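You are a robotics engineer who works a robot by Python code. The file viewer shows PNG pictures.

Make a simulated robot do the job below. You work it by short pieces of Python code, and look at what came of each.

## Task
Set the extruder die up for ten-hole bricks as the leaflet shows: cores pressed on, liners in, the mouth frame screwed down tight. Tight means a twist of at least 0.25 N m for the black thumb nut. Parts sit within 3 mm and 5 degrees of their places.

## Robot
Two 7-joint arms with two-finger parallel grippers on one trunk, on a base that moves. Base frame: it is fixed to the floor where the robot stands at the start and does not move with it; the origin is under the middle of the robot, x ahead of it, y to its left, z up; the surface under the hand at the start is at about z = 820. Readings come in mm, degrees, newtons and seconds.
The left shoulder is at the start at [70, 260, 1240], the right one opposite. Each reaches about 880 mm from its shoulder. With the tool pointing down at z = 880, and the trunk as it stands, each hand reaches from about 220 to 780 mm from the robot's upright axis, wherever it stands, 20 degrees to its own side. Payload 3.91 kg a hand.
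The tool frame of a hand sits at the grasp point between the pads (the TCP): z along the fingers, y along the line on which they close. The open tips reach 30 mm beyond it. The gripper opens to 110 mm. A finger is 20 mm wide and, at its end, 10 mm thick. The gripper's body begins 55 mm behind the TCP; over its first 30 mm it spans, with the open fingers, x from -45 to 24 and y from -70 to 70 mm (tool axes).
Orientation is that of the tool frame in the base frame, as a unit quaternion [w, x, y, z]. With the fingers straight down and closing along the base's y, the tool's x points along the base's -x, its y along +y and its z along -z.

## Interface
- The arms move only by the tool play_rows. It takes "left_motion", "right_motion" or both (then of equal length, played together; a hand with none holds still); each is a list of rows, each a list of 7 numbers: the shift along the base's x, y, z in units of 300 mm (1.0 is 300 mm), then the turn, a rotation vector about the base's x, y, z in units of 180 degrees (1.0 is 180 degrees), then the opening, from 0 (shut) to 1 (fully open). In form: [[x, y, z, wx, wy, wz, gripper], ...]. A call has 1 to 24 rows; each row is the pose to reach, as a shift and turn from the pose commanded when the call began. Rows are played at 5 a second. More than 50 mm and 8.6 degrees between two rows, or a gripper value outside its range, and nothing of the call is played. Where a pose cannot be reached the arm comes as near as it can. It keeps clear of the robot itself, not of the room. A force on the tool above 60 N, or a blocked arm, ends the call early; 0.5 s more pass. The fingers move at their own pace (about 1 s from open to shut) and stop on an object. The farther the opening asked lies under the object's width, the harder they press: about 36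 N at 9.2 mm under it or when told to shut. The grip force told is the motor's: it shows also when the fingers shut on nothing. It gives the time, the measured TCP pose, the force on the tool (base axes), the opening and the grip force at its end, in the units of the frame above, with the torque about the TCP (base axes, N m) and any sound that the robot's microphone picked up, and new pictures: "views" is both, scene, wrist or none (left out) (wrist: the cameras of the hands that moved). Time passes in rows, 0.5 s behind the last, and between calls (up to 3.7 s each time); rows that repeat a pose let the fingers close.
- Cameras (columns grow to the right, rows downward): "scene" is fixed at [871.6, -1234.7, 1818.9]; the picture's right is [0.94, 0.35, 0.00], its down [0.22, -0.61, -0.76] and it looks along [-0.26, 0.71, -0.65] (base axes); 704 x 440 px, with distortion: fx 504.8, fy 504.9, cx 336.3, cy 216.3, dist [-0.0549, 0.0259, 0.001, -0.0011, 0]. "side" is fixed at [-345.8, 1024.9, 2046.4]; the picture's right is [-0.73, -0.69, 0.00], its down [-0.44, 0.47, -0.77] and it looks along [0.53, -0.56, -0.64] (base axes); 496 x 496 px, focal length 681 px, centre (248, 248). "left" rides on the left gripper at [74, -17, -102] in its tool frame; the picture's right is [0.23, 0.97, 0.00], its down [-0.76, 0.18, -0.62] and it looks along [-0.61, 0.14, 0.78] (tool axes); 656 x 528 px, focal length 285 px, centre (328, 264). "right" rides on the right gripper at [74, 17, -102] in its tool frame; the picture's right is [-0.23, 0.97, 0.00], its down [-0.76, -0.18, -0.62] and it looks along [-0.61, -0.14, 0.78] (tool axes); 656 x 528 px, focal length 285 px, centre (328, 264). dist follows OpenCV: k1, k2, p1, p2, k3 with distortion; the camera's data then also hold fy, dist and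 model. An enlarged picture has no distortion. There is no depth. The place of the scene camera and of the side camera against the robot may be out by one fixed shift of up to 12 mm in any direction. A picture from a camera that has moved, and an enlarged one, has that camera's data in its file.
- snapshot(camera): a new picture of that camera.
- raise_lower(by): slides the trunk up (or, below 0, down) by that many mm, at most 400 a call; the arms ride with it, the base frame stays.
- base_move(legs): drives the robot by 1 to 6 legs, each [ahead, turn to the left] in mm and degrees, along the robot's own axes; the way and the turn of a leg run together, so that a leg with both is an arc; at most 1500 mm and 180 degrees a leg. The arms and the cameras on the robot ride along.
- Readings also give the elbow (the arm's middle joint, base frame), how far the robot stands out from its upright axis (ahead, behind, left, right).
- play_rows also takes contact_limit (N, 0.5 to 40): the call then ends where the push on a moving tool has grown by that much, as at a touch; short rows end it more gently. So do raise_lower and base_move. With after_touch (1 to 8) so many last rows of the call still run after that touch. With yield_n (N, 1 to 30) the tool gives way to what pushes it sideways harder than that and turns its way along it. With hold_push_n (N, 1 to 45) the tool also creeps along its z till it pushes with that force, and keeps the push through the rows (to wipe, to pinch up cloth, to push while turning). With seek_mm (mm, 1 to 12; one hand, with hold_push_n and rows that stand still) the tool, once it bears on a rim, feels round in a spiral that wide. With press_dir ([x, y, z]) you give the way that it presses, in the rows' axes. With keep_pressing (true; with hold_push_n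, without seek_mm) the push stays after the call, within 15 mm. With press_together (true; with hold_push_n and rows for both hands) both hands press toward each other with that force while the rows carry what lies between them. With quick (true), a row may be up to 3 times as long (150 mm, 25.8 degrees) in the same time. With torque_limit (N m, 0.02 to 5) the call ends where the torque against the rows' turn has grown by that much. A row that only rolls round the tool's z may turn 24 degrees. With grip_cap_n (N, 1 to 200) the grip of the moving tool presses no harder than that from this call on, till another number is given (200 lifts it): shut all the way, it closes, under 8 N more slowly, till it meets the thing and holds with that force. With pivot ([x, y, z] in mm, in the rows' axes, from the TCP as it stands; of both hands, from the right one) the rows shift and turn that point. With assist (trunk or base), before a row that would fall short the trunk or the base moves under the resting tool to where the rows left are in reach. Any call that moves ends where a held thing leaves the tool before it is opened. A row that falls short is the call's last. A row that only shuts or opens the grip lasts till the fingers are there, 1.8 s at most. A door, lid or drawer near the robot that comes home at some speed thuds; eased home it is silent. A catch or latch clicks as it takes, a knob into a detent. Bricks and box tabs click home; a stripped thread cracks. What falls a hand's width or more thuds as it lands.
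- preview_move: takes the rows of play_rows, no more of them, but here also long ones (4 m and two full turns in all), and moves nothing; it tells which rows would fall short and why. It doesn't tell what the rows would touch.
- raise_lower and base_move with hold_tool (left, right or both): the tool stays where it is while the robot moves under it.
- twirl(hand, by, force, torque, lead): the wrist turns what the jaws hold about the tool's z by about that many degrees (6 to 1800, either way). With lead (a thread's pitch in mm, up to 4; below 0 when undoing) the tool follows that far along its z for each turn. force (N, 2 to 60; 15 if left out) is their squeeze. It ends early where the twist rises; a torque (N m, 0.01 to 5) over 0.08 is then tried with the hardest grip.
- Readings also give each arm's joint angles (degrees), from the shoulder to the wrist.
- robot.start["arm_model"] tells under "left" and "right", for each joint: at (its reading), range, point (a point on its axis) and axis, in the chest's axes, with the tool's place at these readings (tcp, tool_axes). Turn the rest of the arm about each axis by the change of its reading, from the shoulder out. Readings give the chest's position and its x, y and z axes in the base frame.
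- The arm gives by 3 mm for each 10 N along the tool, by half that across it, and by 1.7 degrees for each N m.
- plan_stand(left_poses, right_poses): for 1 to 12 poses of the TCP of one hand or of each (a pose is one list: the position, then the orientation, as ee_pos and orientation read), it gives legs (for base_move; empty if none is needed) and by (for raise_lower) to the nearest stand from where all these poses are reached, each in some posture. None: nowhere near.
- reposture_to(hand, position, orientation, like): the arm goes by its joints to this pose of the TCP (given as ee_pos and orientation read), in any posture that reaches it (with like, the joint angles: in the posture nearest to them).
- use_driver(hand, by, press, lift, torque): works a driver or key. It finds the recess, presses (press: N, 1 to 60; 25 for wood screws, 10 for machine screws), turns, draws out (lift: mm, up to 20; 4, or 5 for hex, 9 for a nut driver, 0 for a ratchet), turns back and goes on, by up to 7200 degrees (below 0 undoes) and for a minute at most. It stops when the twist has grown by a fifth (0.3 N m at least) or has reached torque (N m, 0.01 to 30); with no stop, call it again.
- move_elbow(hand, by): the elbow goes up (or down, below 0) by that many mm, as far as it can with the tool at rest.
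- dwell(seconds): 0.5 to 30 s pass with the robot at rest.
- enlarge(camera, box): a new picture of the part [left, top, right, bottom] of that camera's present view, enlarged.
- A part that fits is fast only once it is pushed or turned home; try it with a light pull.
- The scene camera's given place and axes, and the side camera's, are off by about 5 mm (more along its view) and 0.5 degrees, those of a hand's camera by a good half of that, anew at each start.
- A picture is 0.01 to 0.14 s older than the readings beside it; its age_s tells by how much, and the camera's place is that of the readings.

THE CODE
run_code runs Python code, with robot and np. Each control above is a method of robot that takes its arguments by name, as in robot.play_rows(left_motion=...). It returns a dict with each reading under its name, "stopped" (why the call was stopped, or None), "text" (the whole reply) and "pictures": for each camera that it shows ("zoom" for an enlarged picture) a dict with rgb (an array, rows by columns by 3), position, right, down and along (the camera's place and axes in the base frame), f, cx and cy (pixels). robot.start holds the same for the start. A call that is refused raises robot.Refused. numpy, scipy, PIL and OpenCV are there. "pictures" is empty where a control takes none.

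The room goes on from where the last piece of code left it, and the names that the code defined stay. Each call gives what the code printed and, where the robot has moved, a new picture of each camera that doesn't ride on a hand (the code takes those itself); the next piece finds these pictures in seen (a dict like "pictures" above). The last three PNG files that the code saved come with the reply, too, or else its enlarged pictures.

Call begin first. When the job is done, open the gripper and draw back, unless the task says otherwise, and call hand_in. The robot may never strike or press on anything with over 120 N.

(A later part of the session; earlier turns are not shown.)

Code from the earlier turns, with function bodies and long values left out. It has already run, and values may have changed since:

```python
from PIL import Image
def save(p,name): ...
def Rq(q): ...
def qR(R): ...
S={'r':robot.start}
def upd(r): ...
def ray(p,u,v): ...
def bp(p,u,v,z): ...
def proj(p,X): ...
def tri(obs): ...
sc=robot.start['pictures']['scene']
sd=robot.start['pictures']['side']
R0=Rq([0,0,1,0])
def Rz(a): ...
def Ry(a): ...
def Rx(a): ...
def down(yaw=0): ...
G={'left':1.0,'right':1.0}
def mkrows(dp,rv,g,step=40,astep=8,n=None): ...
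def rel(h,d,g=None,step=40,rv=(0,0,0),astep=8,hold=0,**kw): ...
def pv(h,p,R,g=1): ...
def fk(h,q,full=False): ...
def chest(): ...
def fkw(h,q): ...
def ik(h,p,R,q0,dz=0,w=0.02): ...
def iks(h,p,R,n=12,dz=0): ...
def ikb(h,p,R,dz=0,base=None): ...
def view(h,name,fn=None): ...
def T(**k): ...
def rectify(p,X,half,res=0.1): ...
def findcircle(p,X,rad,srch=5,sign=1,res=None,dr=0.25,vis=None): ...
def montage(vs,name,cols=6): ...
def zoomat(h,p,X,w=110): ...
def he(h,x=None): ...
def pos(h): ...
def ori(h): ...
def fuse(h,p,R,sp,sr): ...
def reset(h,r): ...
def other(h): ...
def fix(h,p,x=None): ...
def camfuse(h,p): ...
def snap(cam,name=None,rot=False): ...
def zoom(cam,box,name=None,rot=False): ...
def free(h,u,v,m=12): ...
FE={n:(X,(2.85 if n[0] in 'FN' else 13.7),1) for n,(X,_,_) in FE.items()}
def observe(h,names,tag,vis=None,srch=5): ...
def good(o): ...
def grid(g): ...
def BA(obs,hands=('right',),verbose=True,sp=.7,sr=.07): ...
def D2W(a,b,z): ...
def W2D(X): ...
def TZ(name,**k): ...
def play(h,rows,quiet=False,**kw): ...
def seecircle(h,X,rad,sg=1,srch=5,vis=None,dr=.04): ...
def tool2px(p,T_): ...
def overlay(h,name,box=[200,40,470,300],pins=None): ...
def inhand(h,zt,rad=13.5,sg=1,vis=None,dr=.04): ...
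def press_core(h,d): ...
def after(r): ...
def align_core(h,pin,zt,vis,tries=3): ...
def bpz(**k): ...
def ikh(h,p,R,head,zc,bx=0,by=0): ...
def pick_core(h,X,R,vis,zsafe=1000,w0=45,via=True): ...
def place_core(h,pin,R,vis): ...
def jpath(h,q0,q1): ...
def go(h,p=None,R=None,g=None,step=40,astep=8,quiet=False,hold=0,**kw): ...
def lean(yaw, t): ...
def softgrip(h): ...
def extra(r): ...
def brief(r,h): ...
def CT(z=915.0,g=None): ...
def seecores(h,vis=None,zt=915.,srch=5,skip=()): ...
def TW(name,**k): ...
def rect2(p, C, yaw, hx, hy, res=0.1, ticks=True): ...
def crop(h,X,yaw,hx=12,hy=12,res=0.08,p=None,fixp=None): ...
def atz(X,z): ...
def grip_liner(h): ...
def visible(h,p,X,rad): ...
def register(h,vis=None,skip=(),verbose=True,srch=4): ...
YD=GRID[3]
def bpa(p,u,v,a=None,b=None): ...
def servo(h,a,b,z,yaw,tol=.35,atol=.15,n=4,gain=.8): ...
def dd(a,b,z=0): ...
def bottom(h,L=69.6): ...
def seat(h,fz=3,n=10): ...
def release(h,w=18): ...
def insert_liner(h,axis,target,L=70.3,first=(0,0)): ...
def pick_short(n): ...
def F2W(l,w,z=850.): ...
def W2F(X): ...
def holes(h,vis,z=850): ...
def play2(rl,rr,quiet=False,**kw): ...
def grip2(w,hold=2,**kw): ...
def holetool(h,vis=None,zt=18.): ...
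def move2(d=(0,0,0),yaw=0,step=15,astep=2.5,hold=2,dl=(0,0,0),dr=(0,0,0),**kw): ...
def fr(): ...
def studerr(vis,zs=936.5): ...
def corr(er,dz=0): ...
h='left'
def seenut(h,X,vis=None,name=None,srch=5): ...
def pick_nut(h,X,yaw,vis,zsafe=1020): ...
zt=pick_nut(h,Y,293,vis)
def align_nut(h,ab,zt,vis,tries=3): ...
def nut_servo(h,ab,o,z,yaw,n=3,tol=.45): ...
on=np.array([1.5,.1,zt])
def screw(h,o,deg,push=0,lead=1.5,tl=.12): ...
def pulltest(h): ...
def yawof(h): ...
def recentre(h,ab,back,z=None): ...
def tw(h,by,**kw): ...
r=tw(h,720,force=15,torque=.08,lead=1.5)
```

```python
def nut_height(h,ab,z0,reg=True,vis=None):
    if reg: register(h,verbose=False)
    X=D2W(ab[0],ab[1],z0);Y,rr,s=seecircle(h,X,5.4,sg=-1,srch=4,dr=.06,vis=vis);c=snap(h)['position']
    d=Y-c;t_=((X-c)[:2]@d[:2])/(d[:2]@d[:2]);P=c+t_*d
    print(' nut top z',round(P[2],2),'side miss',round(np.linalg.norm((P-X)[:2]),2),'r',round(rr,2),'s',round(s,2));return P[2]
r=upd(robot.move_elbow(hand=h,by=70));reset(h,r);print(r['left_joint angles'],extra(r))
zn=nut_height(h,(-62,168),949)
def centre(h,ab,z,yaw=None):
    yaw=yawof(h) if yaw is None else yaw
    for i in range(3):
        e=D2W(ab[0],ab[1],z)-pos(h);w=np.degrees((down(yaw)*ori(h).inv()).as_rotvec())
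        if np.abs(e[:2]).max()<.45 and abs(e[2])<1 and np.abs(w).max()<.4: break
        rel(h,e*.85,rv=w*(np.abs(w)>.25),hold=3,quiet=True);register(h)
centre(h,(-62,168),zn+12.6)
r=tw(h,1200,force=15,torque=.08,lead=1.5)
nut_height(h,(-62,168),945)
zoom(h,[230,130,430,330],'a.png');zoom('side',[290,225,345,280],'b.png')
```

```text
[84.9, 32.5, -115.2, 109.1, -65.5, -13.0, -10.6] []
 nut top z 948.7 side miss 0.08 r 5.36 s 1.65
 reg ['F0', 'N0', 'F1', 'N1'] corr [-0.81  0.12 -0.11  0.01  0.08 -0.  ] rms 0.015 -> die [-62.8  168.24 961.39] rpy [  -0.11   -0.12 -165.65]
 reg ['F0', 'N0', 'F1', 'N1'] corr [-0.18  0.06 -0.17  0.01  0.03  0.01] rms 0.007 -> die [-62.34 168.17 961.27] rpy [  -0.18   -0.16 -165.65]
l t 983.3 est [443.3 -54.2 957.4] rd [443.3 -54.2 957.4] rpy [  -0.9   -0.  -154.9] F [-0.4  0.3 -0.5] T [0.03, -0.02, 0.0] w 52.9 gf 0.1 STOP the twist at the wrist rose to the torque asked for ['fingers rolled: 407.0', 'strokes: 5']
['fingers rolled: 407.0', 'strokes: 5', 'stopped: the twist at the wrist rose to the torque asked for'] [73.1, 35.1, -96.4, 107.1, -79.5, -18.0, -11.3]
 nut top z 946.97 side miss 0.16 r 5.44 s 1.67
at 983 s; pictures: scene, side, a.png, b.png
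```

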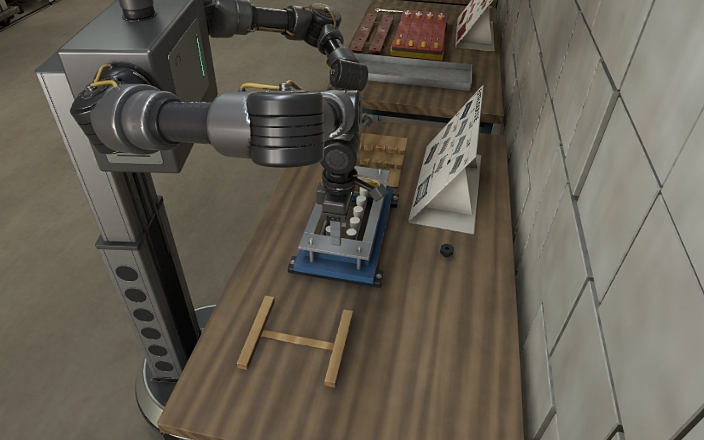

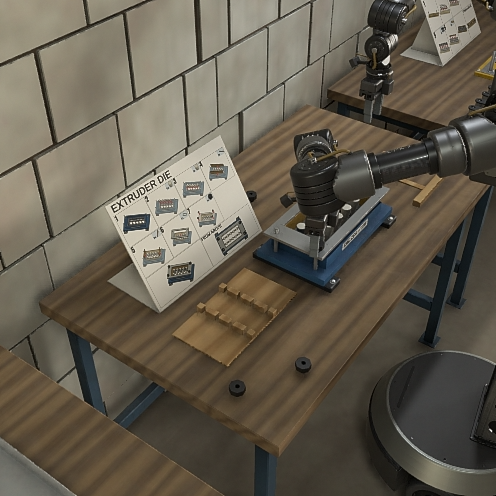

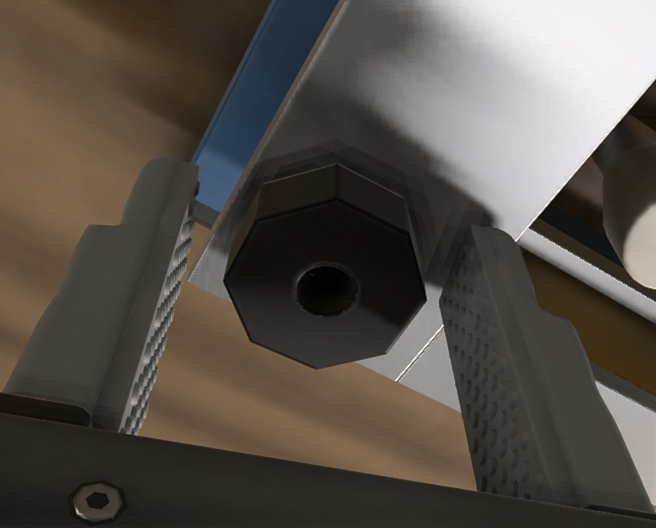

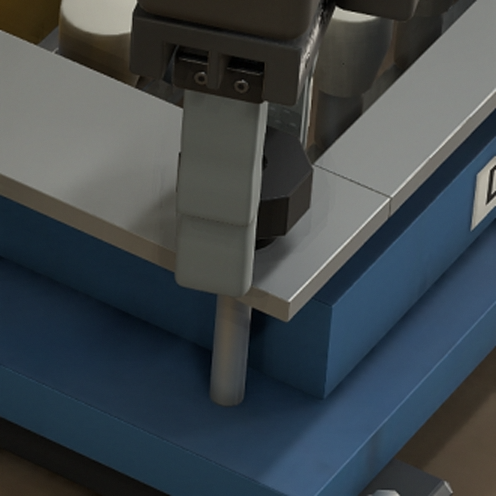

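```python
rel(h,[0,0,30],step=10);go(h,D2W(-62,168,1040),down(188),hold=2);register(h)
pz=zoom('side',[300,235,340,275],'a.png')
ims=[crop(h,D2W(-89,188,922.5),YD),crop(h,D2W(89,188,922.5),YD),crop(h,D2W(-64,132,922.5),YD)]
Image.fromarray(np.hstack(ims)).save('b.png');print(W2D(snap(h)['position']))
zoom('scene',[322,160,352,190],'c.png')
```

```text
l t 984.4 est [442.6 -54.  988.3] rd [443.  -54.2 987.4] rpy [  -0.9   -0.1 -155. ] F [ 0.1 -0.6  0.1] T [0.0, 0.02, 0.02] w 52.9 gf 0.0  
l t 985.6 est [ 442.5  -54.2 1040.2] rd [ 442.6  -54.5 1041.1] rpy [  -0.1    0.  -172. ] F [-0.5  0.1  0.2] T [-0.02, -0.01, 0.01] w 52.9 gf 0.0  
 reg ['F0', 'N0', 'F1', 'N1', 'F2', 'N2', 'N3', 'N4'] corr [-0.17 -0.74  0.31  0.   -0.06  0.14] rms 0.014 -> die [ -62.51  167.21 1040.79] rpy [  -0.09    0.13 -179.63]
[  12.33  184.73 1145.91]
at 986 s; pictures: scene, side, a.png, b.png, c.png
```

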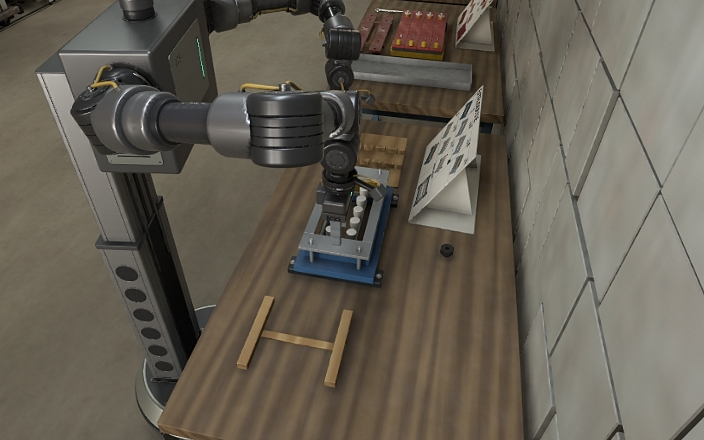

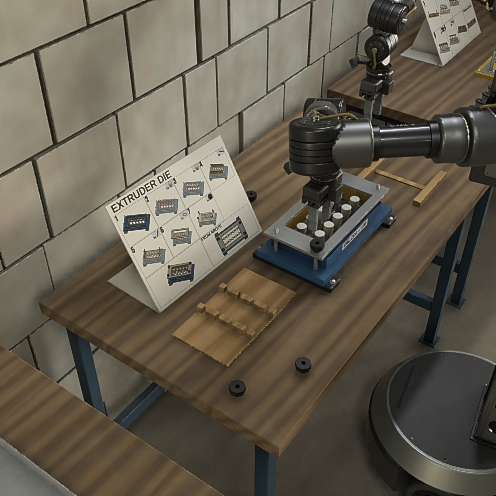

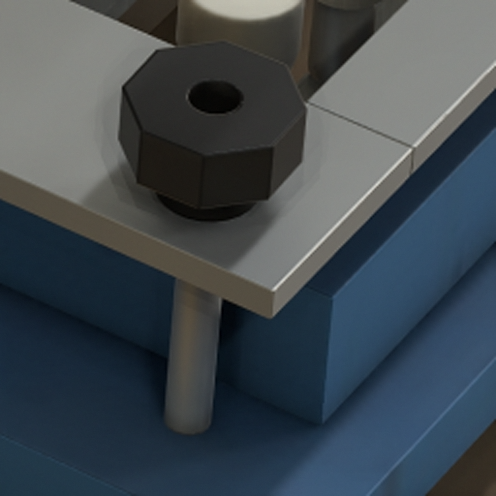

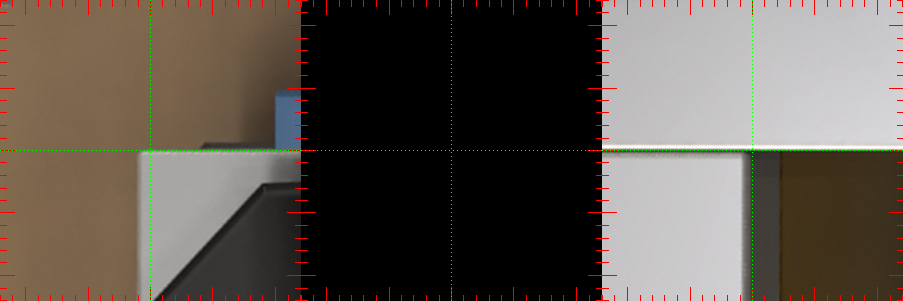

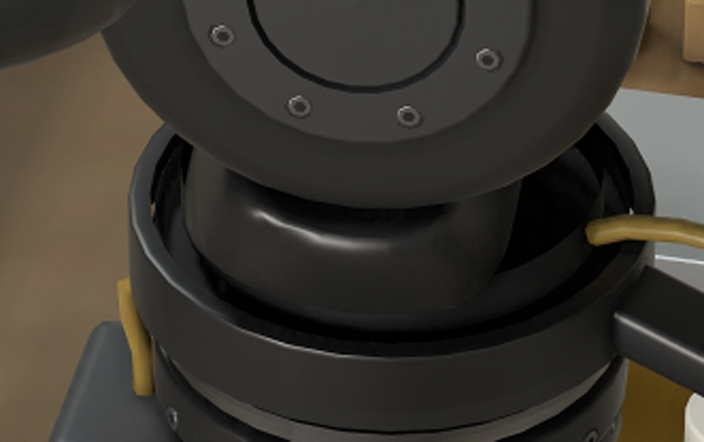

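```python
go('left',[430,-70,1110],down(188),g=50/110)
go('right',[600,-560,1090],down(110),g=50/110)
r=after(robot.base_move(legs=[[0,27]]))
r=after(robot.raise_lower(by=float(1300-r['chest position'][2])))
X=FE['n1'][0];bx,by,hd=r['robot x, y, heading']
for z in [855,930]:
    o=ikh('right',[X[0],X[1],z],down(98),hd,1300,bx,by);P,O,pts=fk('right',np.array(o[2]),True)
    print(o,[(Rz(hd).apply(p+[0,0,1300])+[bx,by,0]).round(0).tolist() for p in pts[3:6]])
print(tri([(sd,220,135),(sc,484,85)]),tri([(sd,261,235),(sc,409,221)]))
```

```text
l t 987.0 est [ 430.5  -69.9 1110. ] rd [ 432.2  -69.7 1109.9] rpy [  -0.     0.  -171.9] F [-0.9  0.2  0.6] T [-0.01, -0.02, 0.0] w 50.1 gf 0.1  
r t 989.7 est [ 598.4 -560.  1090.5] rd [ 597.5 -560.  1090.8] rpy [ -0.2  -0.  110.1] F [ 1.6  0.1 -0.4] T [-0.05, 0.02, -0.02] w 49.7 gf 0.1  
base [89.4, -420.4, 44.9] chest [87.9, -416.5, 1373.0] stop None []
l t 991.9 est [ 235.1   50.  1109.1] rd [ 235.1   50.  1109.1] rpy [   0.     0.  -144.6] F [0.6 0.1 0.3] T [-0.01, -0.04, 0.01] w 50.1 gf 0.0  
r t 991.9 est [ 606.1 -312.6 1090.8] rd [ 606.1 -312.6 1090.8] rpy [ -0.3  -0.1 137.3] F [-0.7  0.3 -0.9] T [-0.02, -0.02, -0.01] w 49.7 gf 0.1  
base [89.4, -420.4, 44.9] chest [88.7, -417.9, 1301.7] stop None []
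l t 993.4 est [ 235.1   49.1 1036.4] rd [ 235.1   49.1 1036.4] rpy [  -0.1    0.  -144.6] F [ 0.  -0.2  0.3] T [-0.03, 0.0, -0.01] w 50.1 gf 0.0  
r t 993.4 est [ 606.8 -313.5 1017.5] rd [ 606.8 -313.5 1017.5] rpy [ -0.4  -0.  137.2] F [-0.3 -0.3  0.2] T [0.0, -0.01, 0.01] w 49.7 gf 0.1  
(np.float64(0.0), 10, [79.0, 12.0, -137.0, 26.0, -52.0, 36.0, 68.0]) [[621.0, -340.0, 1206.0], [770.0, -187.0, 1110.0], [814.0, -198.0, 1047.0]]
(np.float64(0.0), 18, [87.0, 18.0, -123.0, 38.0, -66.0, 24.0, 62.0]) [[647.0, -362.0, 1264.0], [780.0, -185.0, 1188.0], [809.0, -196.0, 1117.0]]
(array([ 769.41,    9.55, 1205.27]), [58.9, 58.9]) (array([674.87, -98.56, 830.69]), [9.7, 9.7])
at 993 s; pictures: scene, side
```

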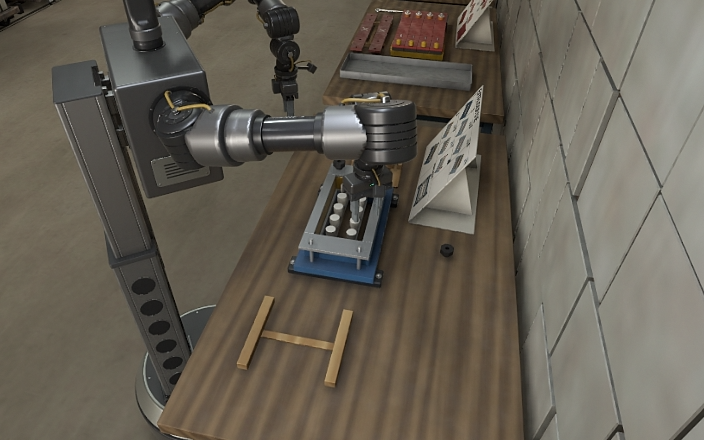

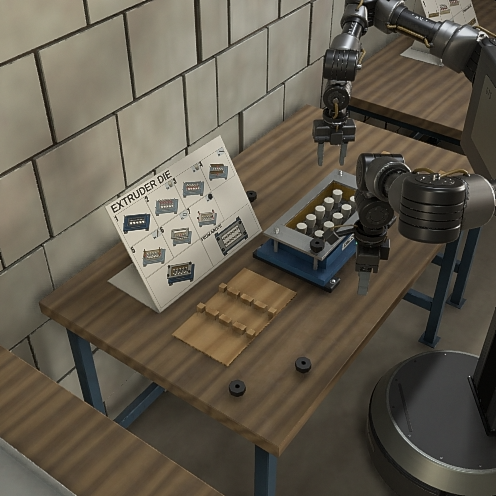

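```python
h='right';X=FE['n1'][0].copy();X[2]=ZN=843.
go(h,[750,-260,1000],down(98))
r=go(h,[X[0],X[1],930],down(98),step=15,hold=3,contact_limit=6);print(r['right_joint angles']);assert not r['stopped']
vis=[];Y,ang,s=seenut(h,X,vis);montage(vis,'a.png',1);snap(h,'b.png')
```

```text
r t 995.0 est [ 750.4 -257.1 1001.7] rd [ 750.5 -255.9 1002.4] rpy [-0.  -0.1 98.2] F [-0.1  0.1  0.5] T [-0.02, 0.0, 0.01] w 49.7 gf 0.1  
r t 1000.4 est [ 813.8 -199.2  930.3] rd [ 814.2 -200.4  930.6] rpy [ 0.1 -0.2 97.9] F [0.8 0.5 0.2] T [0.0, 0.04, -0.02] w 49.7 gf 0.0  
[88.1, 18.8, -126.6, 40.2, -62.4, 26.4, 65.4]
 nut [ 811.71 -198.31  843.  ] r 5.37 s 1.69 flat normal 5.0 apothem 17.8 1.82
at 1000 s; pictures: scene, side, a.png, b.png
```

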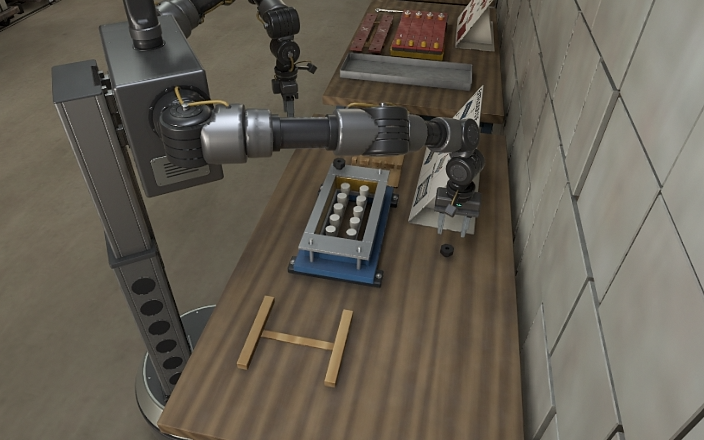

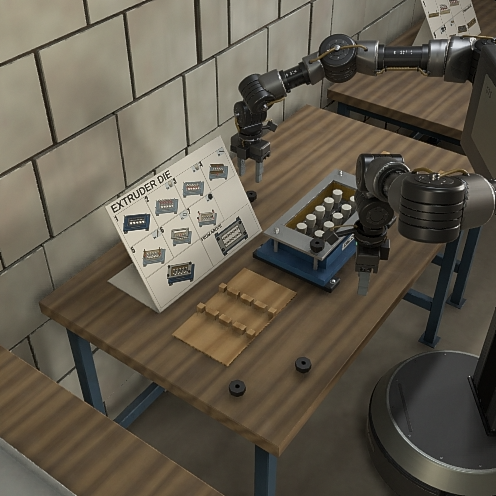

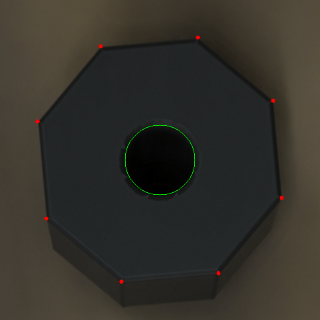

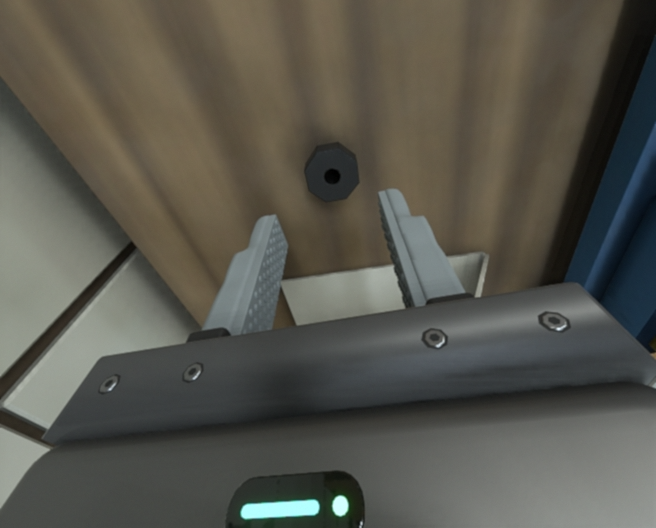

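```python
vis=[];zt=pick_nut(h,Y,95,vis,zsafe=930)
go(h,[750,-260,1000],down(98))
ion=inhand(h,zt,5.5,-1,dr=.06,vis=vis);print(zt,ion);on=ion[0].copy();on[1]*=.5
ST=D2W(62,-168,1010)
go(h,ST+[20,20,10],down(200),quiet=True)
r=go(h,ST,down(300),hold=3);print(r['right_joint angles'])
yw=300+r['right_joint angles'][6]+150
r=go(h,ST,down(yw),hold=3);print(yw,r['right_joint angles'])
register(h);print(inhand(h,zt,5.5,-1,dr=.06));snap(h,'a.png')
```

```text
nut [ 811.89 -197.89  843.  ] r 5.4 s 1.64 flat normal 5.0 apothem 17.8 1.86
 before grip [ 0.57  0.15 12.12] 5.41 1.56
 again (array([-0.42,  0.63, 11.87]), np.float64(5.40521361992333), np.float64(1.5423451861454587))
r t 1008.9 est [ 812.  -198.3  854.8] rd [ 812.6 -199.1  854.9] rpy [-0.1  0.1 95. ] F [ 0.3 -0.3  0.4] T [-0.05, 0.01, 0.0] w 34.5 gf 14.2  
r t 1010.3 est [ 811.8 -198.8  929.7] rd [ 811.3 -200.   929.2] rpy [-0.1  0.1 94.9] F [-0.9 -0.4 -0.7] T [0.0, 0.01, -0.01] w 34.5 gf 13.8  
r t 1011.4 est [ 750.  -259.7 1000.1] rd [ 750.1 -259.4 1000.2] rpy [ 0.1 -0.1 98.1] F [ 0.2 -0.4 -0.3] T [0.02, 0.02, 0.01] w 34.5 gf 14.1  
11.83458997758305 (array([ 0.24, -0.44, 11.83]), np.float64(5.3232667969503416), np.float64(1.2955903542561513))
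r t 1017.9 est [ 611.  -370.8 1010.4] rd [ 610.9 -371.2 1010.6] rpy [ -0.2   0.  -60.1] F [-0.3  0.7 -0.1] T [-0.03, 0.03, 0.0] w 34.5 gf 14.2  
[106.8, 50.5, -122.6, 128.1, -68.0, -2.9, -91.2]
r t 1020.2 est [ 612.  -370.  1009.7] rd [ 612.6 -369.9 1009.4] rpy [-0.   0.  -1.2] F [-0.9 -0.2 -0.8] T [-0.01, -0.01, -0.05] w 34.5 gf 14.4  
358.8 [107.4, 50.2, -123.8, 127.9, -67.3, -3.2, -150.4]
 reg ['F3', 'F4'] corr [ 0.03 -0.26 -2.21 -0.03 -0.01 -0.25] rms 0.016 -> die [  62.82 -167.94 1007.03] rpy [-0.06  0.05 -9.27]
(array([ 0.14, -0.48, 11.84]), np.float64(5.392483933258446), np.float64(1.34683547651646))
at 1020 s; pictures: scene, side, a.png
```

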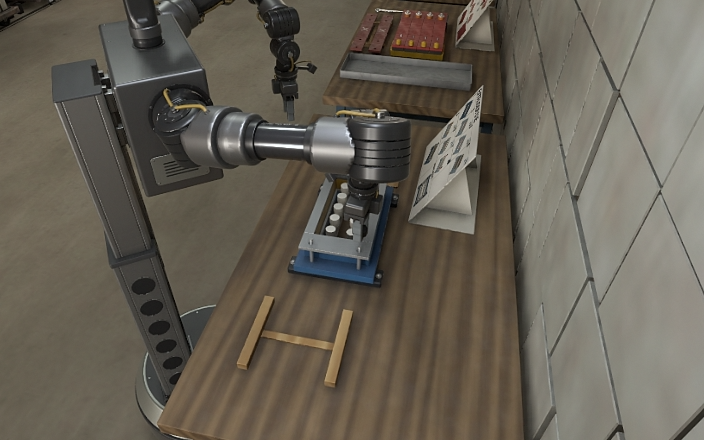

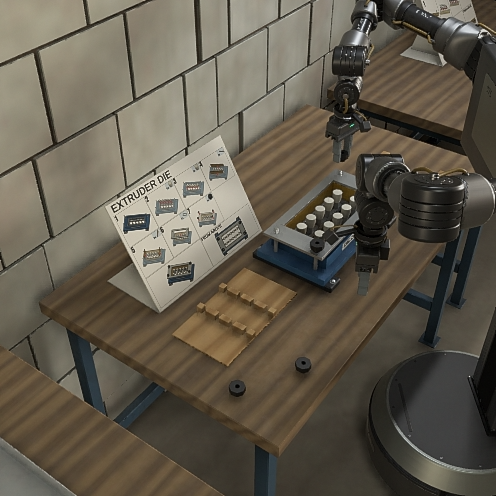

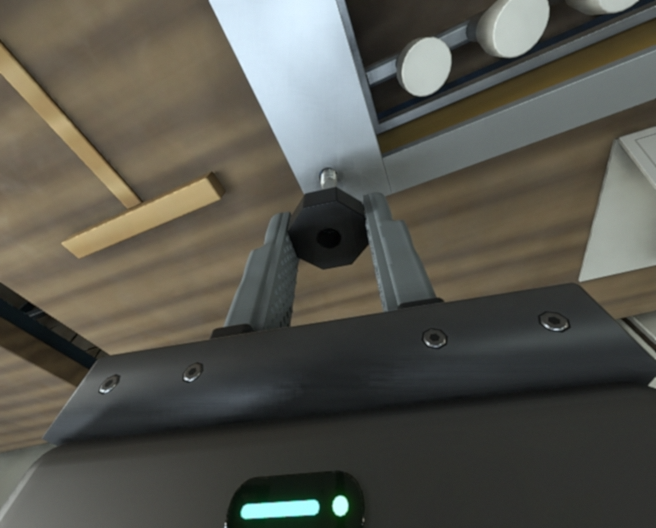

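```python
on=np.array([.15,-.4,zt])
rel(h,dd(-.7,0,10),hold=3,step=5);register(h)
vis=[];Ys,rr,s=seecircle(h,D2W(62,-168,936.5),4,sg=0,srch=2.5,vis=vis,dr=.04);print('stud',W2D(Ys),rr,s);montage(vis,'b.png',1)
e=nut_servo(h,(62,-168),on,990,yw)
r=rel(h,dd(*(e*.6),-14),step=4,hold=2)
r=rel(h,[0,0,-14],step=.8,hold=2,contact_limit=4);print(W2D(pos(h)))
zoom(h,[230,130,430,330],'a.png');zoom('scene',[335,220,385,265],'c.png')
```

```text
r t 1021.5 est [ 611.2 -370.  1017.2] rd [ 609.6 -369.9 1018.9] rpy [-0.1  0.1 -1.4] F [ 0.1 -0.1  0.3] T [0.01, -0.01, -0.03] w 34.5 gf 14.0  
 reg ['F3', 'F4'] corr [-0.85 -0.25 -2.55 -0.04 -0.   -0.13] rms 0.014 -> die [  60.45 -167.18 1018.11] rpy [-0.1   0.05 -9.37]
stud [  62.31 -168.14  936.5 ] 3.9063932830059445 1.1456632220550338
 nut bottom [  60.2  -167.61  983.98] err [ 1.8  -0.39]
 reg ['F3', 'F4'] corr [-0.07 -0.37 -0.94  0.   -0.   -0.43] rms 0.023 -> die [  62.4  -167.9   989.26] rpy [-0.11  0.02 -8.93]
 nut bottom [  62.17 -168.33  955.13] err [-0.17  0.33]
r t 1024.5 est [ 611.5 -369.8  975.4] rd [ 611.6 -370.2  977. ] rpy [-0.1 -0.  -0.6] F [ 0.3  0.4 -0.2] T [0.0, 0.0, -0.02] w 34.5 gf 14.1  
r t 1028.4 est [ 613.5 -368.7  966. ] rd [ 613.5 -368.7  966. ] rpy [-0.1 -0.  -0.6] F [ 0.5 -0.4  1.6] T [-0.01, 0.02, -0.01] w 34.5 gf 14.2 STOP stopped in row 17 (right hand): the force on the tool changed by as much as was asked; the 
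[  64.4  -166.96  966.  ]
at 1028 s; pictures: scene, side, b.png, a.png, c.png
```

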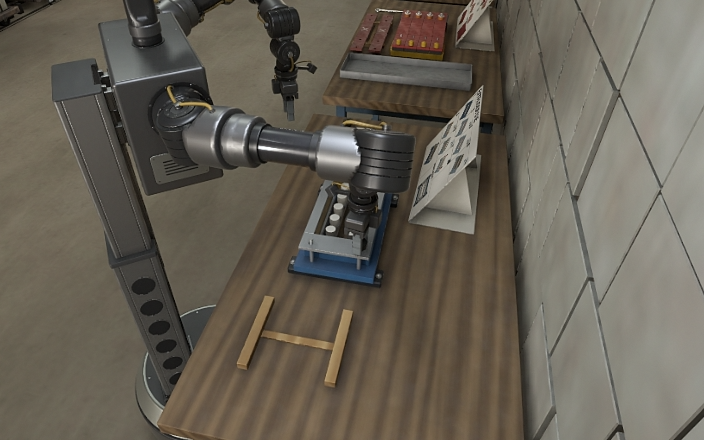

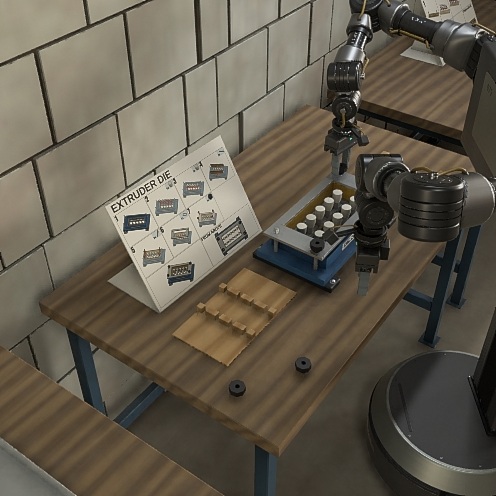

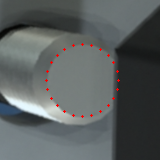

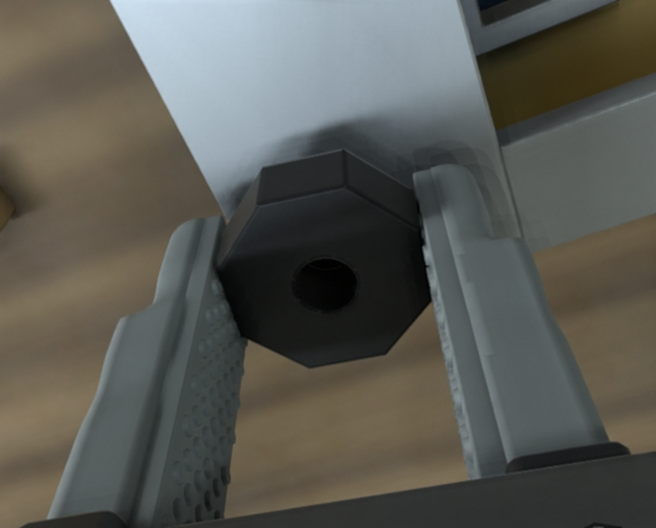

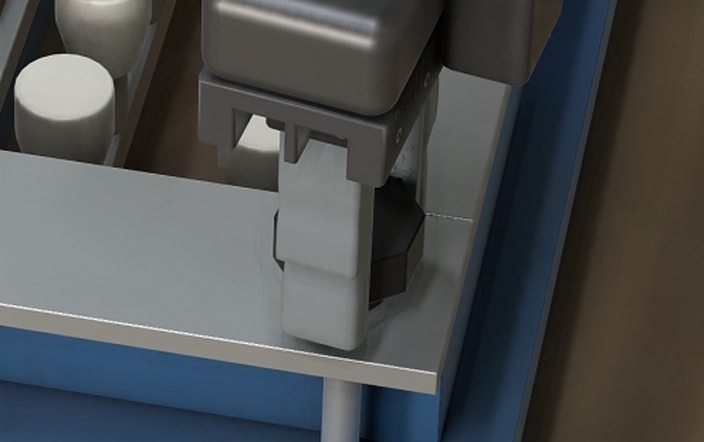

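```python
def run_down(h,ab,on,back=135):
    r=screw(h,on,150,push=.8);assert not r['stopped']
    r=screw(h,on,150);assert not r['stopped']
    assert pulltest(h)
    recentre(h,ab,back)
    zn=nut_height(h,ab,951.5);centre(h,ab,zn+12.3)
    r=tw(h,1400,force=15,torque=.08,lead=1.5)
    return nut_height(h,ab,947)
def pulltest(h):
    up=0
    for i in range(5):
        r=rel(h,[0,0,1.1],step=.6,hold=3,quiet=True);up+=1.1
        if r[h+'_contact_force'][2]<-3: break
    brief(r,h);ok=r[h+'_contact_force'][2]<-3
    rel(h,[0,0,-2 if ok else -up],step=.7,hold=2,quiet=True);return ok
run_down(h,(62,-168),on)
zoom(h,[230,130,430,330],'a.png')
```

```text
r t 1032.9 est [ 611.1 -370.2  964.2] rd [ 610.1 -370.6  964.1] rpy [  -0.2    0.1 -150.8] F [-6.2  1.3  0. ] T [0.03, 0.02, 0.04] w 34.5 gf 14.2  
r t 1037.1 est [ 612.2 -368.8  964. ] rd [ 612.8 -368.5  964.2] rpy [-0.  -0.1 59.1] F [-1.3  1.9  0.5] T [0.02, 0.02, 0.04] w 34.5 gf 14.7  
r t 1038.2 est [ 612.5 -368.7  964.7] rd [ 612.8 -368.5  964.2] rpy [-0.  -0.1 59. ] F [-2.4  2.4 -3.3] T [0.02, 0.03, -0.02] w 34.5 gf 14.2  
 reg ['F3'] corr [ 1.78 -1.19 -2.45 -0.04 -0.02 -0.07] rms 0.002 -> die [  64.25 -168.29  960.27] rpy [   0.07    0.02 -173.67]
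 nut in tool [-2.99  0.16 11.83] 5.17 0.17 err [-2.26 -0.02  3.93]
 reg ['F3'] corr [ 0.11  0.12  0.    0.   -0.   -0.01] rms 0.0 -> die [  62.47 -167.88  963.72] rpy [   0.08    0.03 -173.68]
 nut in tool [-0.26  0.33 11.83] 5.09 0.52 err [-0.45 -0.19  0.48]
 reg ['F3'] corr [ 0.54 -0.01 -0.45 -0.01 -0.01 -0.03] rms 0.001 -> die [  62.57 -167.99  963.87] rpy [   0.09    0.05 -173.71]
 nut in tool [-0.38  0.35 11.83] 5.09 0.53 err [-0.56 -0.09  0.33]
 nut top z 952.09 side miss 0.28 r 5.11 s 0.42
 reg ['F3'] corr [ 0.94 -1.49 -1.88 -0.03 -0.02 -0.02] rms 0.002 -> die [  61.81 -168.26  964.97] rpy [   0.18    0.09 -173.8 ]
r t 1113.9 est [ 611.2 -370.1  960.3] rd [ 611.2 -370.1  960.3] rpy [ 0.3  0.9 53.4] F [ 0.  -0.7  0.2] T [-0.01, 0.0, -0.01] w 53.5 gf 0.1  ['fingers rolled: 1040.0', 'strokes: 7']
['fingers rolled: 1040.0', 'strokes: 7'] [75.2, 53.4, -89.7, 121.4, -84.7, -12.7, 148.8]
 nut top z 946.1 side miss 0.79 r 5.35 s 0.57
at 1114 s; pictures: scene, side, a.png
```

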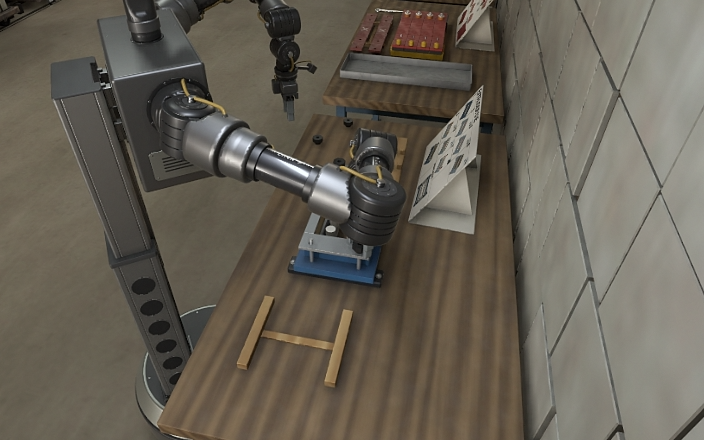

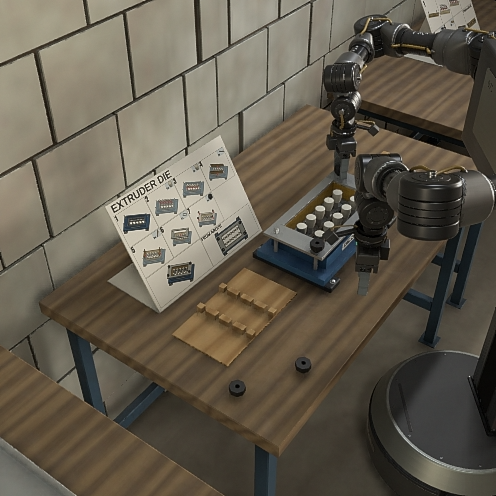

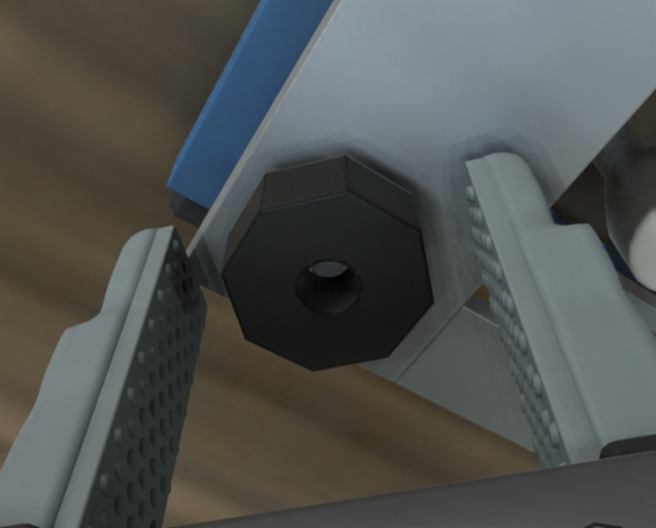

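```python
def elbow(h,by):
    r=upd(robot.move_elbow(hand=h,by=by));reset(h,r);print(r[h+'_joint angles'],extra(r))
rel(h,[0,0,30],step=10)
elbow(h,70)
go(h,D2W(62,-168,1000),down(53.4+135),hold=3);register(h)
vis=[];Y,ang,s=seenut(h,D2W(62,-168,947),vis);print(W2D(Y))
ywn=188+(ang-188+22.5)%45-22.5
go(h,D2W(62,-168,975),down(ywn),g=50/110,hold=3,step=10);register(h)
e=D2W(62,-168,959.5)-pos(h);rel(h,e,step=5,hold=2,contact_limit=4)
r=tw(h,360,force=15,torque=.08,lead=1.5)
zoom(h,[230,130,430,330],'a.png')
```

```text
r t 1114.9 est [ 611.4 -370.3  988.8] rd [ 611.4 -371.1  990.6] rpy [ 0.4  0.7 53. ] F [0.6 0.2 0.1] T [0.01, 0.01, -0.01] w 53.5 gf 0.1  
[86.6, 53.5, -100.5, 124.4, -80.2, -8.3, 151.8] []
r t 1120.0 est [ 611.7 -369.  1000.8] rd [ 611.8 -368.6 1001.1] rpy [   0.1   -0.2 -171.5] F [-0.1  0.1  0.3] T [0.0, 0.02, 0.02] w 53.5 gf 0.0  
 reg ['F2', 'N2', 'F3'] corr [-0.24 -1.25 -2.25 -0.12 -0.01 -0.2 ] rms 0.015 -> die [  61.61 -167.51  998.87] rpy [   0.24   -0.18 -179.52]
 nut [ 610.91 -370.33  947.  ] r 5.59 s 0.81 flat normal 8.5 apothem 17.4 2.44
[  61.61 -168.22  947.  ]
r t 1121.3 est [ 611.4 -370.1  975.2] rd [ 612.3 -370.6  976.5] rpy [  -0.1    0.  -171.5] F [ 0.3  0.6 -0.8] T [0.01, 0.03, -0.01] w 49.7 gf 0.1  
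 reg ['F2', 'F3'] corr [ 1.01 -0.22  0.61  0.02 -0.   -0.2 ] rms 0.009 -> die [  63.12 -168.4   975.85] rpy [  -0.11    0.03 -179.51]
r t 1122.7 est [ 611.3 -370.1  959.6] rd [ 611.2 -370.6  960.1] rpy [  -0.1    0.  -171.6] F [-0.4 -0.3 -0.6] T [-0.01, 0.02, 0.03] w 49.7 gf 0.1  
r t 1137.6 est [ 611.7 -369.8  959.1] rd [ 611.7 -369.8  959.1] rpy [-0.1 -0.2 92.1] F [-0.3 -0.8 -0.3] T [0.02, 0.0, -0.01] w 53.6 gf 0.0 STOP the twist at the wrist rose to the torque asked for ['fingers rolled: 83.0', 'strokes: 3']
['fingers rolled: 83.0', 'strokes: 3', 'stopped: the twist at the wrist rose to the torque asked for'] [83.6, 53.0, -102.5, 122.5, -76.8, -12.9, 111.1]
at 1138 s; pictures: scene, side, a.png
```

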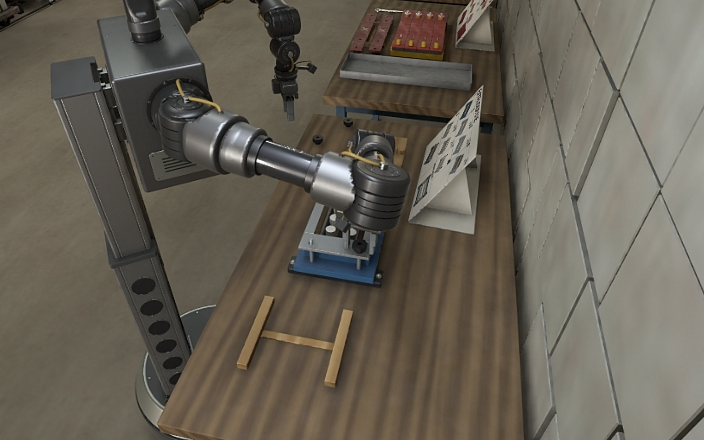

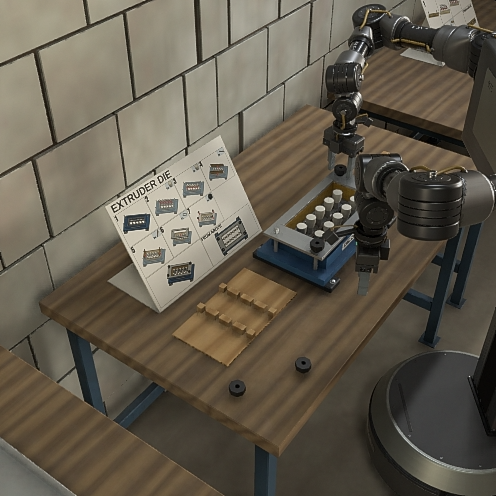

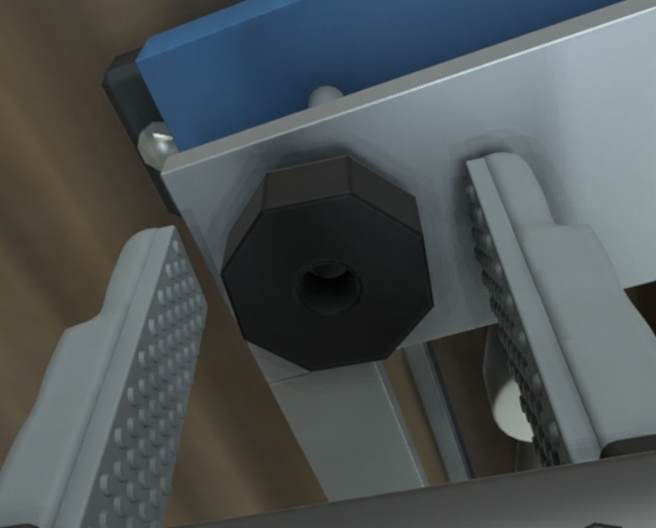

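```python
rel(h,[0,0,30],step=10);go(h,[620,-360,1080],down(180))
go('left',[235,50,1060],down(240))
r=after(robot.base_move(legs=[[0,-21]]))
h='left';X=FE['n4'][0].copy();X[2]=ZN=842.3
go(h,[350,200,1000],down(240))
r=go(h,[X[0],X[1],930],down(240),hold=3,step=25);print(r['left_joint angles'])
vis=[];Y,ang,s=seenut(h,X,vis);montage(vis,'a.png',1)
ywn=240+(ang-240+22.5)%45-22.5
zt=pick_nut(h,Y,ywn,vis,zsafe=960)
ion=inhand(h,zt,5.5,-1,dr=.06,vis=vis);print(zt,ion);on=ion[0].copy();on[1]*=.5
zoom(h,[230,130,430,330],'b.png')
```

```text
r t 1138.7 est [ 612.1 -369.6  989.4] rd [ 613.  -370.4  989.9] rpy [-0.1 -0.3 92.1] F [-0.1  0.5  0. ] T [0.0, -0.01, -0.01] w 53.6 gf 0.0  
r t 1141.6 est [ 620.5 -360.1 1080.4] rd [ 620.8 -360.1 1080.6] rpy [  -0.    -0.1 -179.9] F [ 0.5  0.2 -1.1] T [0.03, -0.01, -0.02] w 53.6 gf 0.0  
l t 1142.8 est [ 235.7   49.1 1059.5] rd [ 236.3   48.5 1059.1] rpy [   0.     0.1 -119.9] F [-0.1  0.  -0.7] T [0.01, 0.0, -0.01] w 50.1 gf 0.0  
base [85.9, -415.5, 23.5] chest [88.3, -416.0, 1322.6] stop None []
l t 1144.5 est [ 394.8  -33.6 1059.7] rd [ 394.8  -33.6 1059.7] rpy [   0.     0.  -141.1] F [-0.4 -0.8 -0.5] T [0.01, 0.03, -0.04] w 50.1 gf 0.1  
r t 1144.5 est [ 604.4 -553.9 1081.1] rd [ 604.4 -553.9 1081.1] rpy [  0.    0.  158.9] F [ 0.4  0.1 -0.9] T [-0.03, 0.02, 0.0] w 53.6 gf 0.1  
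l t 1146.6 est [ 350.2  200.2 1001.8] rd [ 350.3  200.3 1002.4] rpy [   0.1    0.1 -119.9] F [-1.   0.3 -0.3] T [0.04, 0.02, 0.0] w 50.1 gf 0.1  
l t 1148.8 est [331.2 352.2 928.9] rd [331.4 351.9 928.3] rpy [   0.    -0.1 -119.9] F [-0.2 -0.2  0. ] T [0.01, -0.02, 0.0] w 50.1 gf 0.0  
[88.5, 52.1, -126.5, 55.3, -57.3, 19.5, -44.1]
 nut [331.42 352.71 842.3 ] r 5.66 s 1.98 flat normal 19.0 apothem 17.5 2.24
 nut [332.01 351.83 842.3 ] r 5.72 s 2.12 flat normal 19.0 apothem 17.6 2.32
 before grip [-0.4  -0.58 12.72] 5.69 2.15
l t 1156.8 est [331.7 352.1 855.2] rd [331.4 352.  853.6] rpy [   0.1   -0.  -116. ] F [ 0.7 -0.4  0.4] T [0.0, -0.04, 0.0] w 34.6 gf 13.3  
l t 1158.5 est [331.9 351.7 960.1] rd [332.1 351.2 960. ] rpy [   0.1    0.1 -116. ] F [-1.1 -0.2 -0.1] T [-0.01, -0.02, 0.0] w 34.6 gf 13.1  
12.86934049553588 (array([-0.18,  0.65, 12.87]), np.float64(5.732283190156581), np.float64(2.1242178497425206))
at 1159 s; pictures: scene, side, a.png, b.png
```

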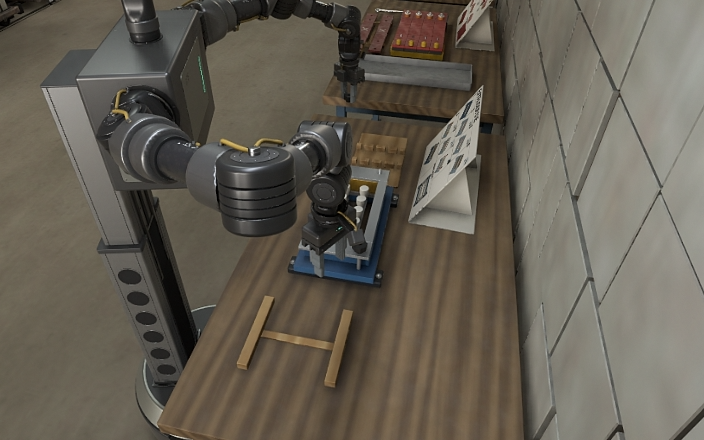

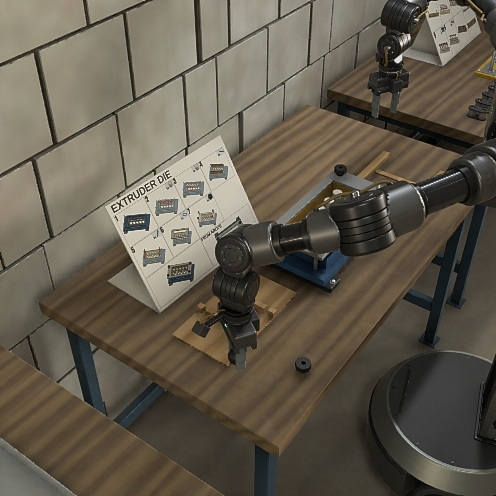

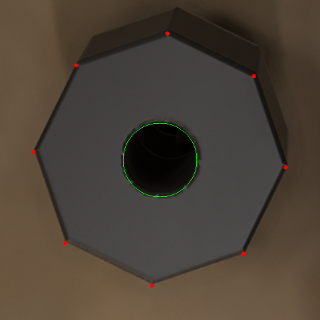

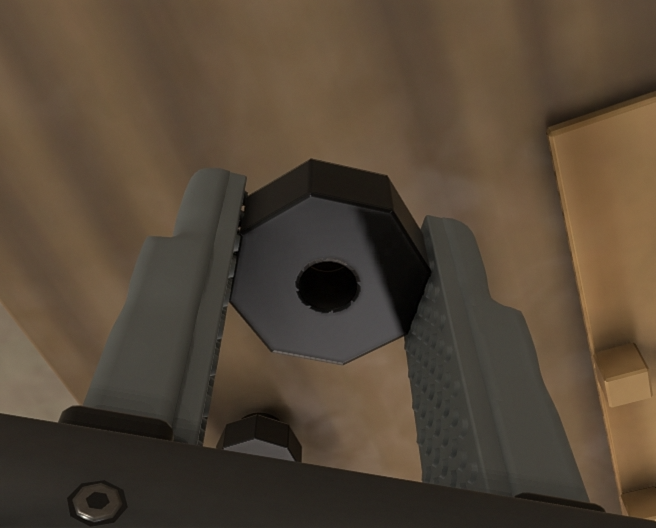

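```python
on=np.array([-.1,.2,zt]);AB=(62,168)
ST=D2W(*AB,1022)
go(h,[400,200,1030],down(260),quiet=True)
r=go(h,ST,down(300),hold=2);print(r['left_joint angles'])
yw=300+150-r['left_joint angles'][6]
r=go(h,ST,down(yw),hold=3);print(yw,r['left_joint angles'])
register(h);print(inhand(h,zt,5.5,-1,dr=.06))
vis=[];Ys,rr,s=seecircle(h,D2W(*AB,936.5),4,sg=0,srch=2.5,vis=vis,dr=.04);print('stud',W2D(Ys),rr,s);montage(vis,'b.png',1);snap(h,'a.png')
```

```text
l t 1162.5 est [ 567.6  -37.6 1020.9] rd [ 568.5  -37.8 1020.4] rpy [ -0.1  -0.  -59.9] F [ 0.6  0.8 -0.7] T [0.01, 0.0, 0.01] w 34.6 gf 13.7  
[97.1, 14.4, -113.6, 78.2, -70.0, 11.3, 70.8]
l t 1165.2 est [ 564.9  -37.3 1022.2] rd [ 564.6  -37.3 1022.3] rpy [ 0.1 -0.  19.2] F [-0.2  0.3 -0.7] T [0.03, 0.01, 0.02] w 34.6 gf 14.0  
379.2 [96.2, 15.5, -111.2, 79.4, -71.8, 9.3, 150.1]
 reg ['F0', 'F1'] corr [-0.75  0.26 -0.55  0.01  0.01  0.1 ] rms 0.007 -> die [  60.74  168.47 1021.78] rpy [ 0.05 -0.03 11.5 ]
(array([ 0.33,  0.45, 12.87]), np.float64(5.24600012165615), np.float64(1.2293670599671709))
stud [ 62.22 168.17 936.5 ] 3.9426201097190865 1.2038947011686147
at 1165 s; pictures: scene, side, b.png, a.png
```

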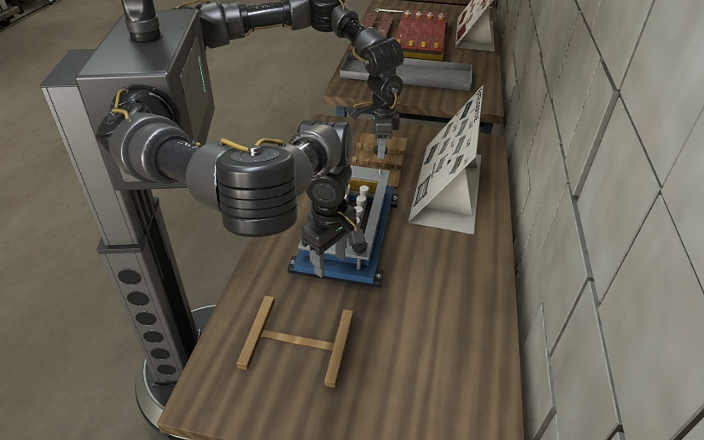

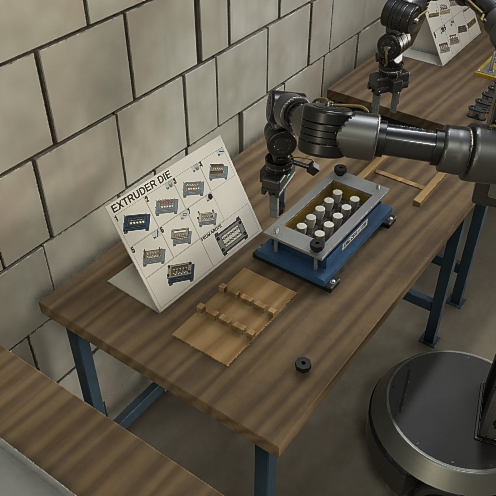

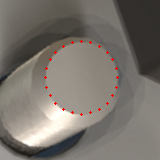

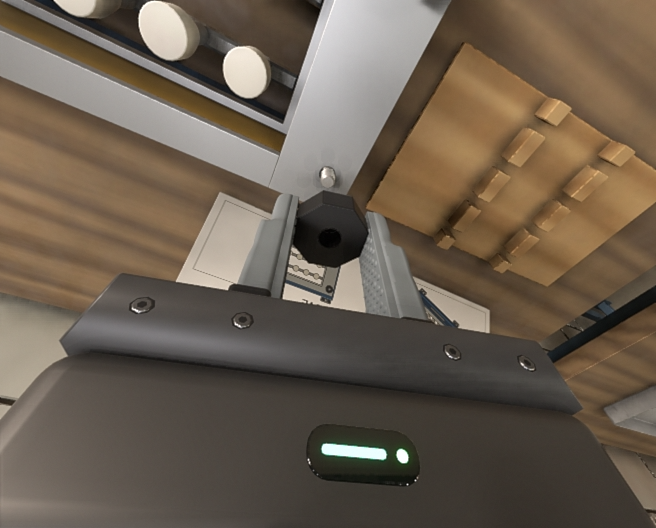

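```python
_register=register
def register(h,**k):
    try: return _register(h,**k)
    except (IndexError,ValueError): print(' no cores seen')
on=np.array([.1,.2,zt])
e=nut_servo(h,AB,on,990,yw)
r=rel(h,dd(*(e*.6),-14),step=4,hold=2)
r=rel(h,[0,0,-14],step=.8,hold=2,contact_limit=4)
assert r['stopped'] and 963<r[h+'_ee_pos'][2]<967.5
run_down(h,AB,on)
zoom(h,[230,130,430,330],'a.png')
```

```text
nut bottom [ 60.61 168.68 986.61] err [ 1.39 -0.68]
 reg ['F0', 'F1'] corr [-0.21  0.    0.5  -0.01  0.   -0.07] rms 0.004 -> die [ 61.83 167.95 990.65] rpy [ 0.04 -0.02 11.4 ]
 nut bottom [ 61.7  168.16 955.48] err [ 0.3  -0.16]
l t 1168.1 est [565.5 -37.4 976.6] rd [566.5 -37.9 976. ] rpy [ 0.1 -0.  19.2] F [ 0.5  0.8 -0.4] T [-0.02, 0.0, 0.01] w 34.6 gf 14.0  
l t 1171.9 est [566.9 -35.5 964.2] rd [566.9 -35.5 964.2] rpy [ 0.1 -0.2 19.5] F [ 2.   0.6 -0.7] T [0.03, -0.05, 0.0] w 34.6 gf 14.1 STOP stopped in row 16 (left hand): the force on the tool changed by as much as was asked; the  
l t 1176.3 est [566.  -36.8 963.4] rd [565.8 -37.3 963.6] rpy [  -0.    -0.2 -130.7] F [-1.9  0.2  0.1] T [0.01, 0.01, 0.04] w 34.6 gf 14.0  
l t 1180.6 est [565.8 -36.  963.2] rd [565.5 -35.7 963.4] rpy [ 0.1 -0.3 79.2] F [-1.8  2.9  3.1] T [0.0, 0.02, 0.04] w 34.6 gf 14.9  
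l t 1183.8 est [565.6 -35.8 965.1] rd [565.5 -35.7 963.5] rpy [ 0.2 -0.3 79. ] F [-2.   2.  -6.4] T [0.01, -0.05, 0.0] w 34.6 gf 14.0  
numpy/_core/fromnumeric.py:3860: RuntimeWarning: Mean of empty slice.
  return _methods._mean(a, axis=axis, dtype=dtype,
numpy/_core/_methods.py:144: RuntimeWarning: invalid value encountered in scalar divide
  ret = ret.dtype.type(ret / rcount)
 no cores seen
 nut in tool [-0.6  -0.75 12.87] 5.6 2.02 err [-1.28  0.27 -0.74]
 no cores seen
 nut in tool [-0.86  0.46 12.87] 5.53 1.98 err [0.11 0.02 0.2 ]
 no cores seen
 nut top z 952.15 side miss 0.3 r 5.62 s 2.01
 no cores seen
l t 1256.7 est [565.3 -36.5 959.6] rd [565.3 -36.5 959.6] rpy [ 0.1 -0.7 63.3] F [-0.2  0.   0.4] T [0.05, -0.02, 0.03] w 53.6 gf 0.0  ['fingers rolled: 1050.0', 'strokes: 7']
['fingers rolled: 1050.0', 'strokes: 7'] [91.9, 12.7, -118.8, 75.4, -63.0, 8.0, -165.8]
 nut top z 947.32 side miss 0.0 r 5.7 s 1.1
at 1257 s; pictures: scene, side, a.png
```

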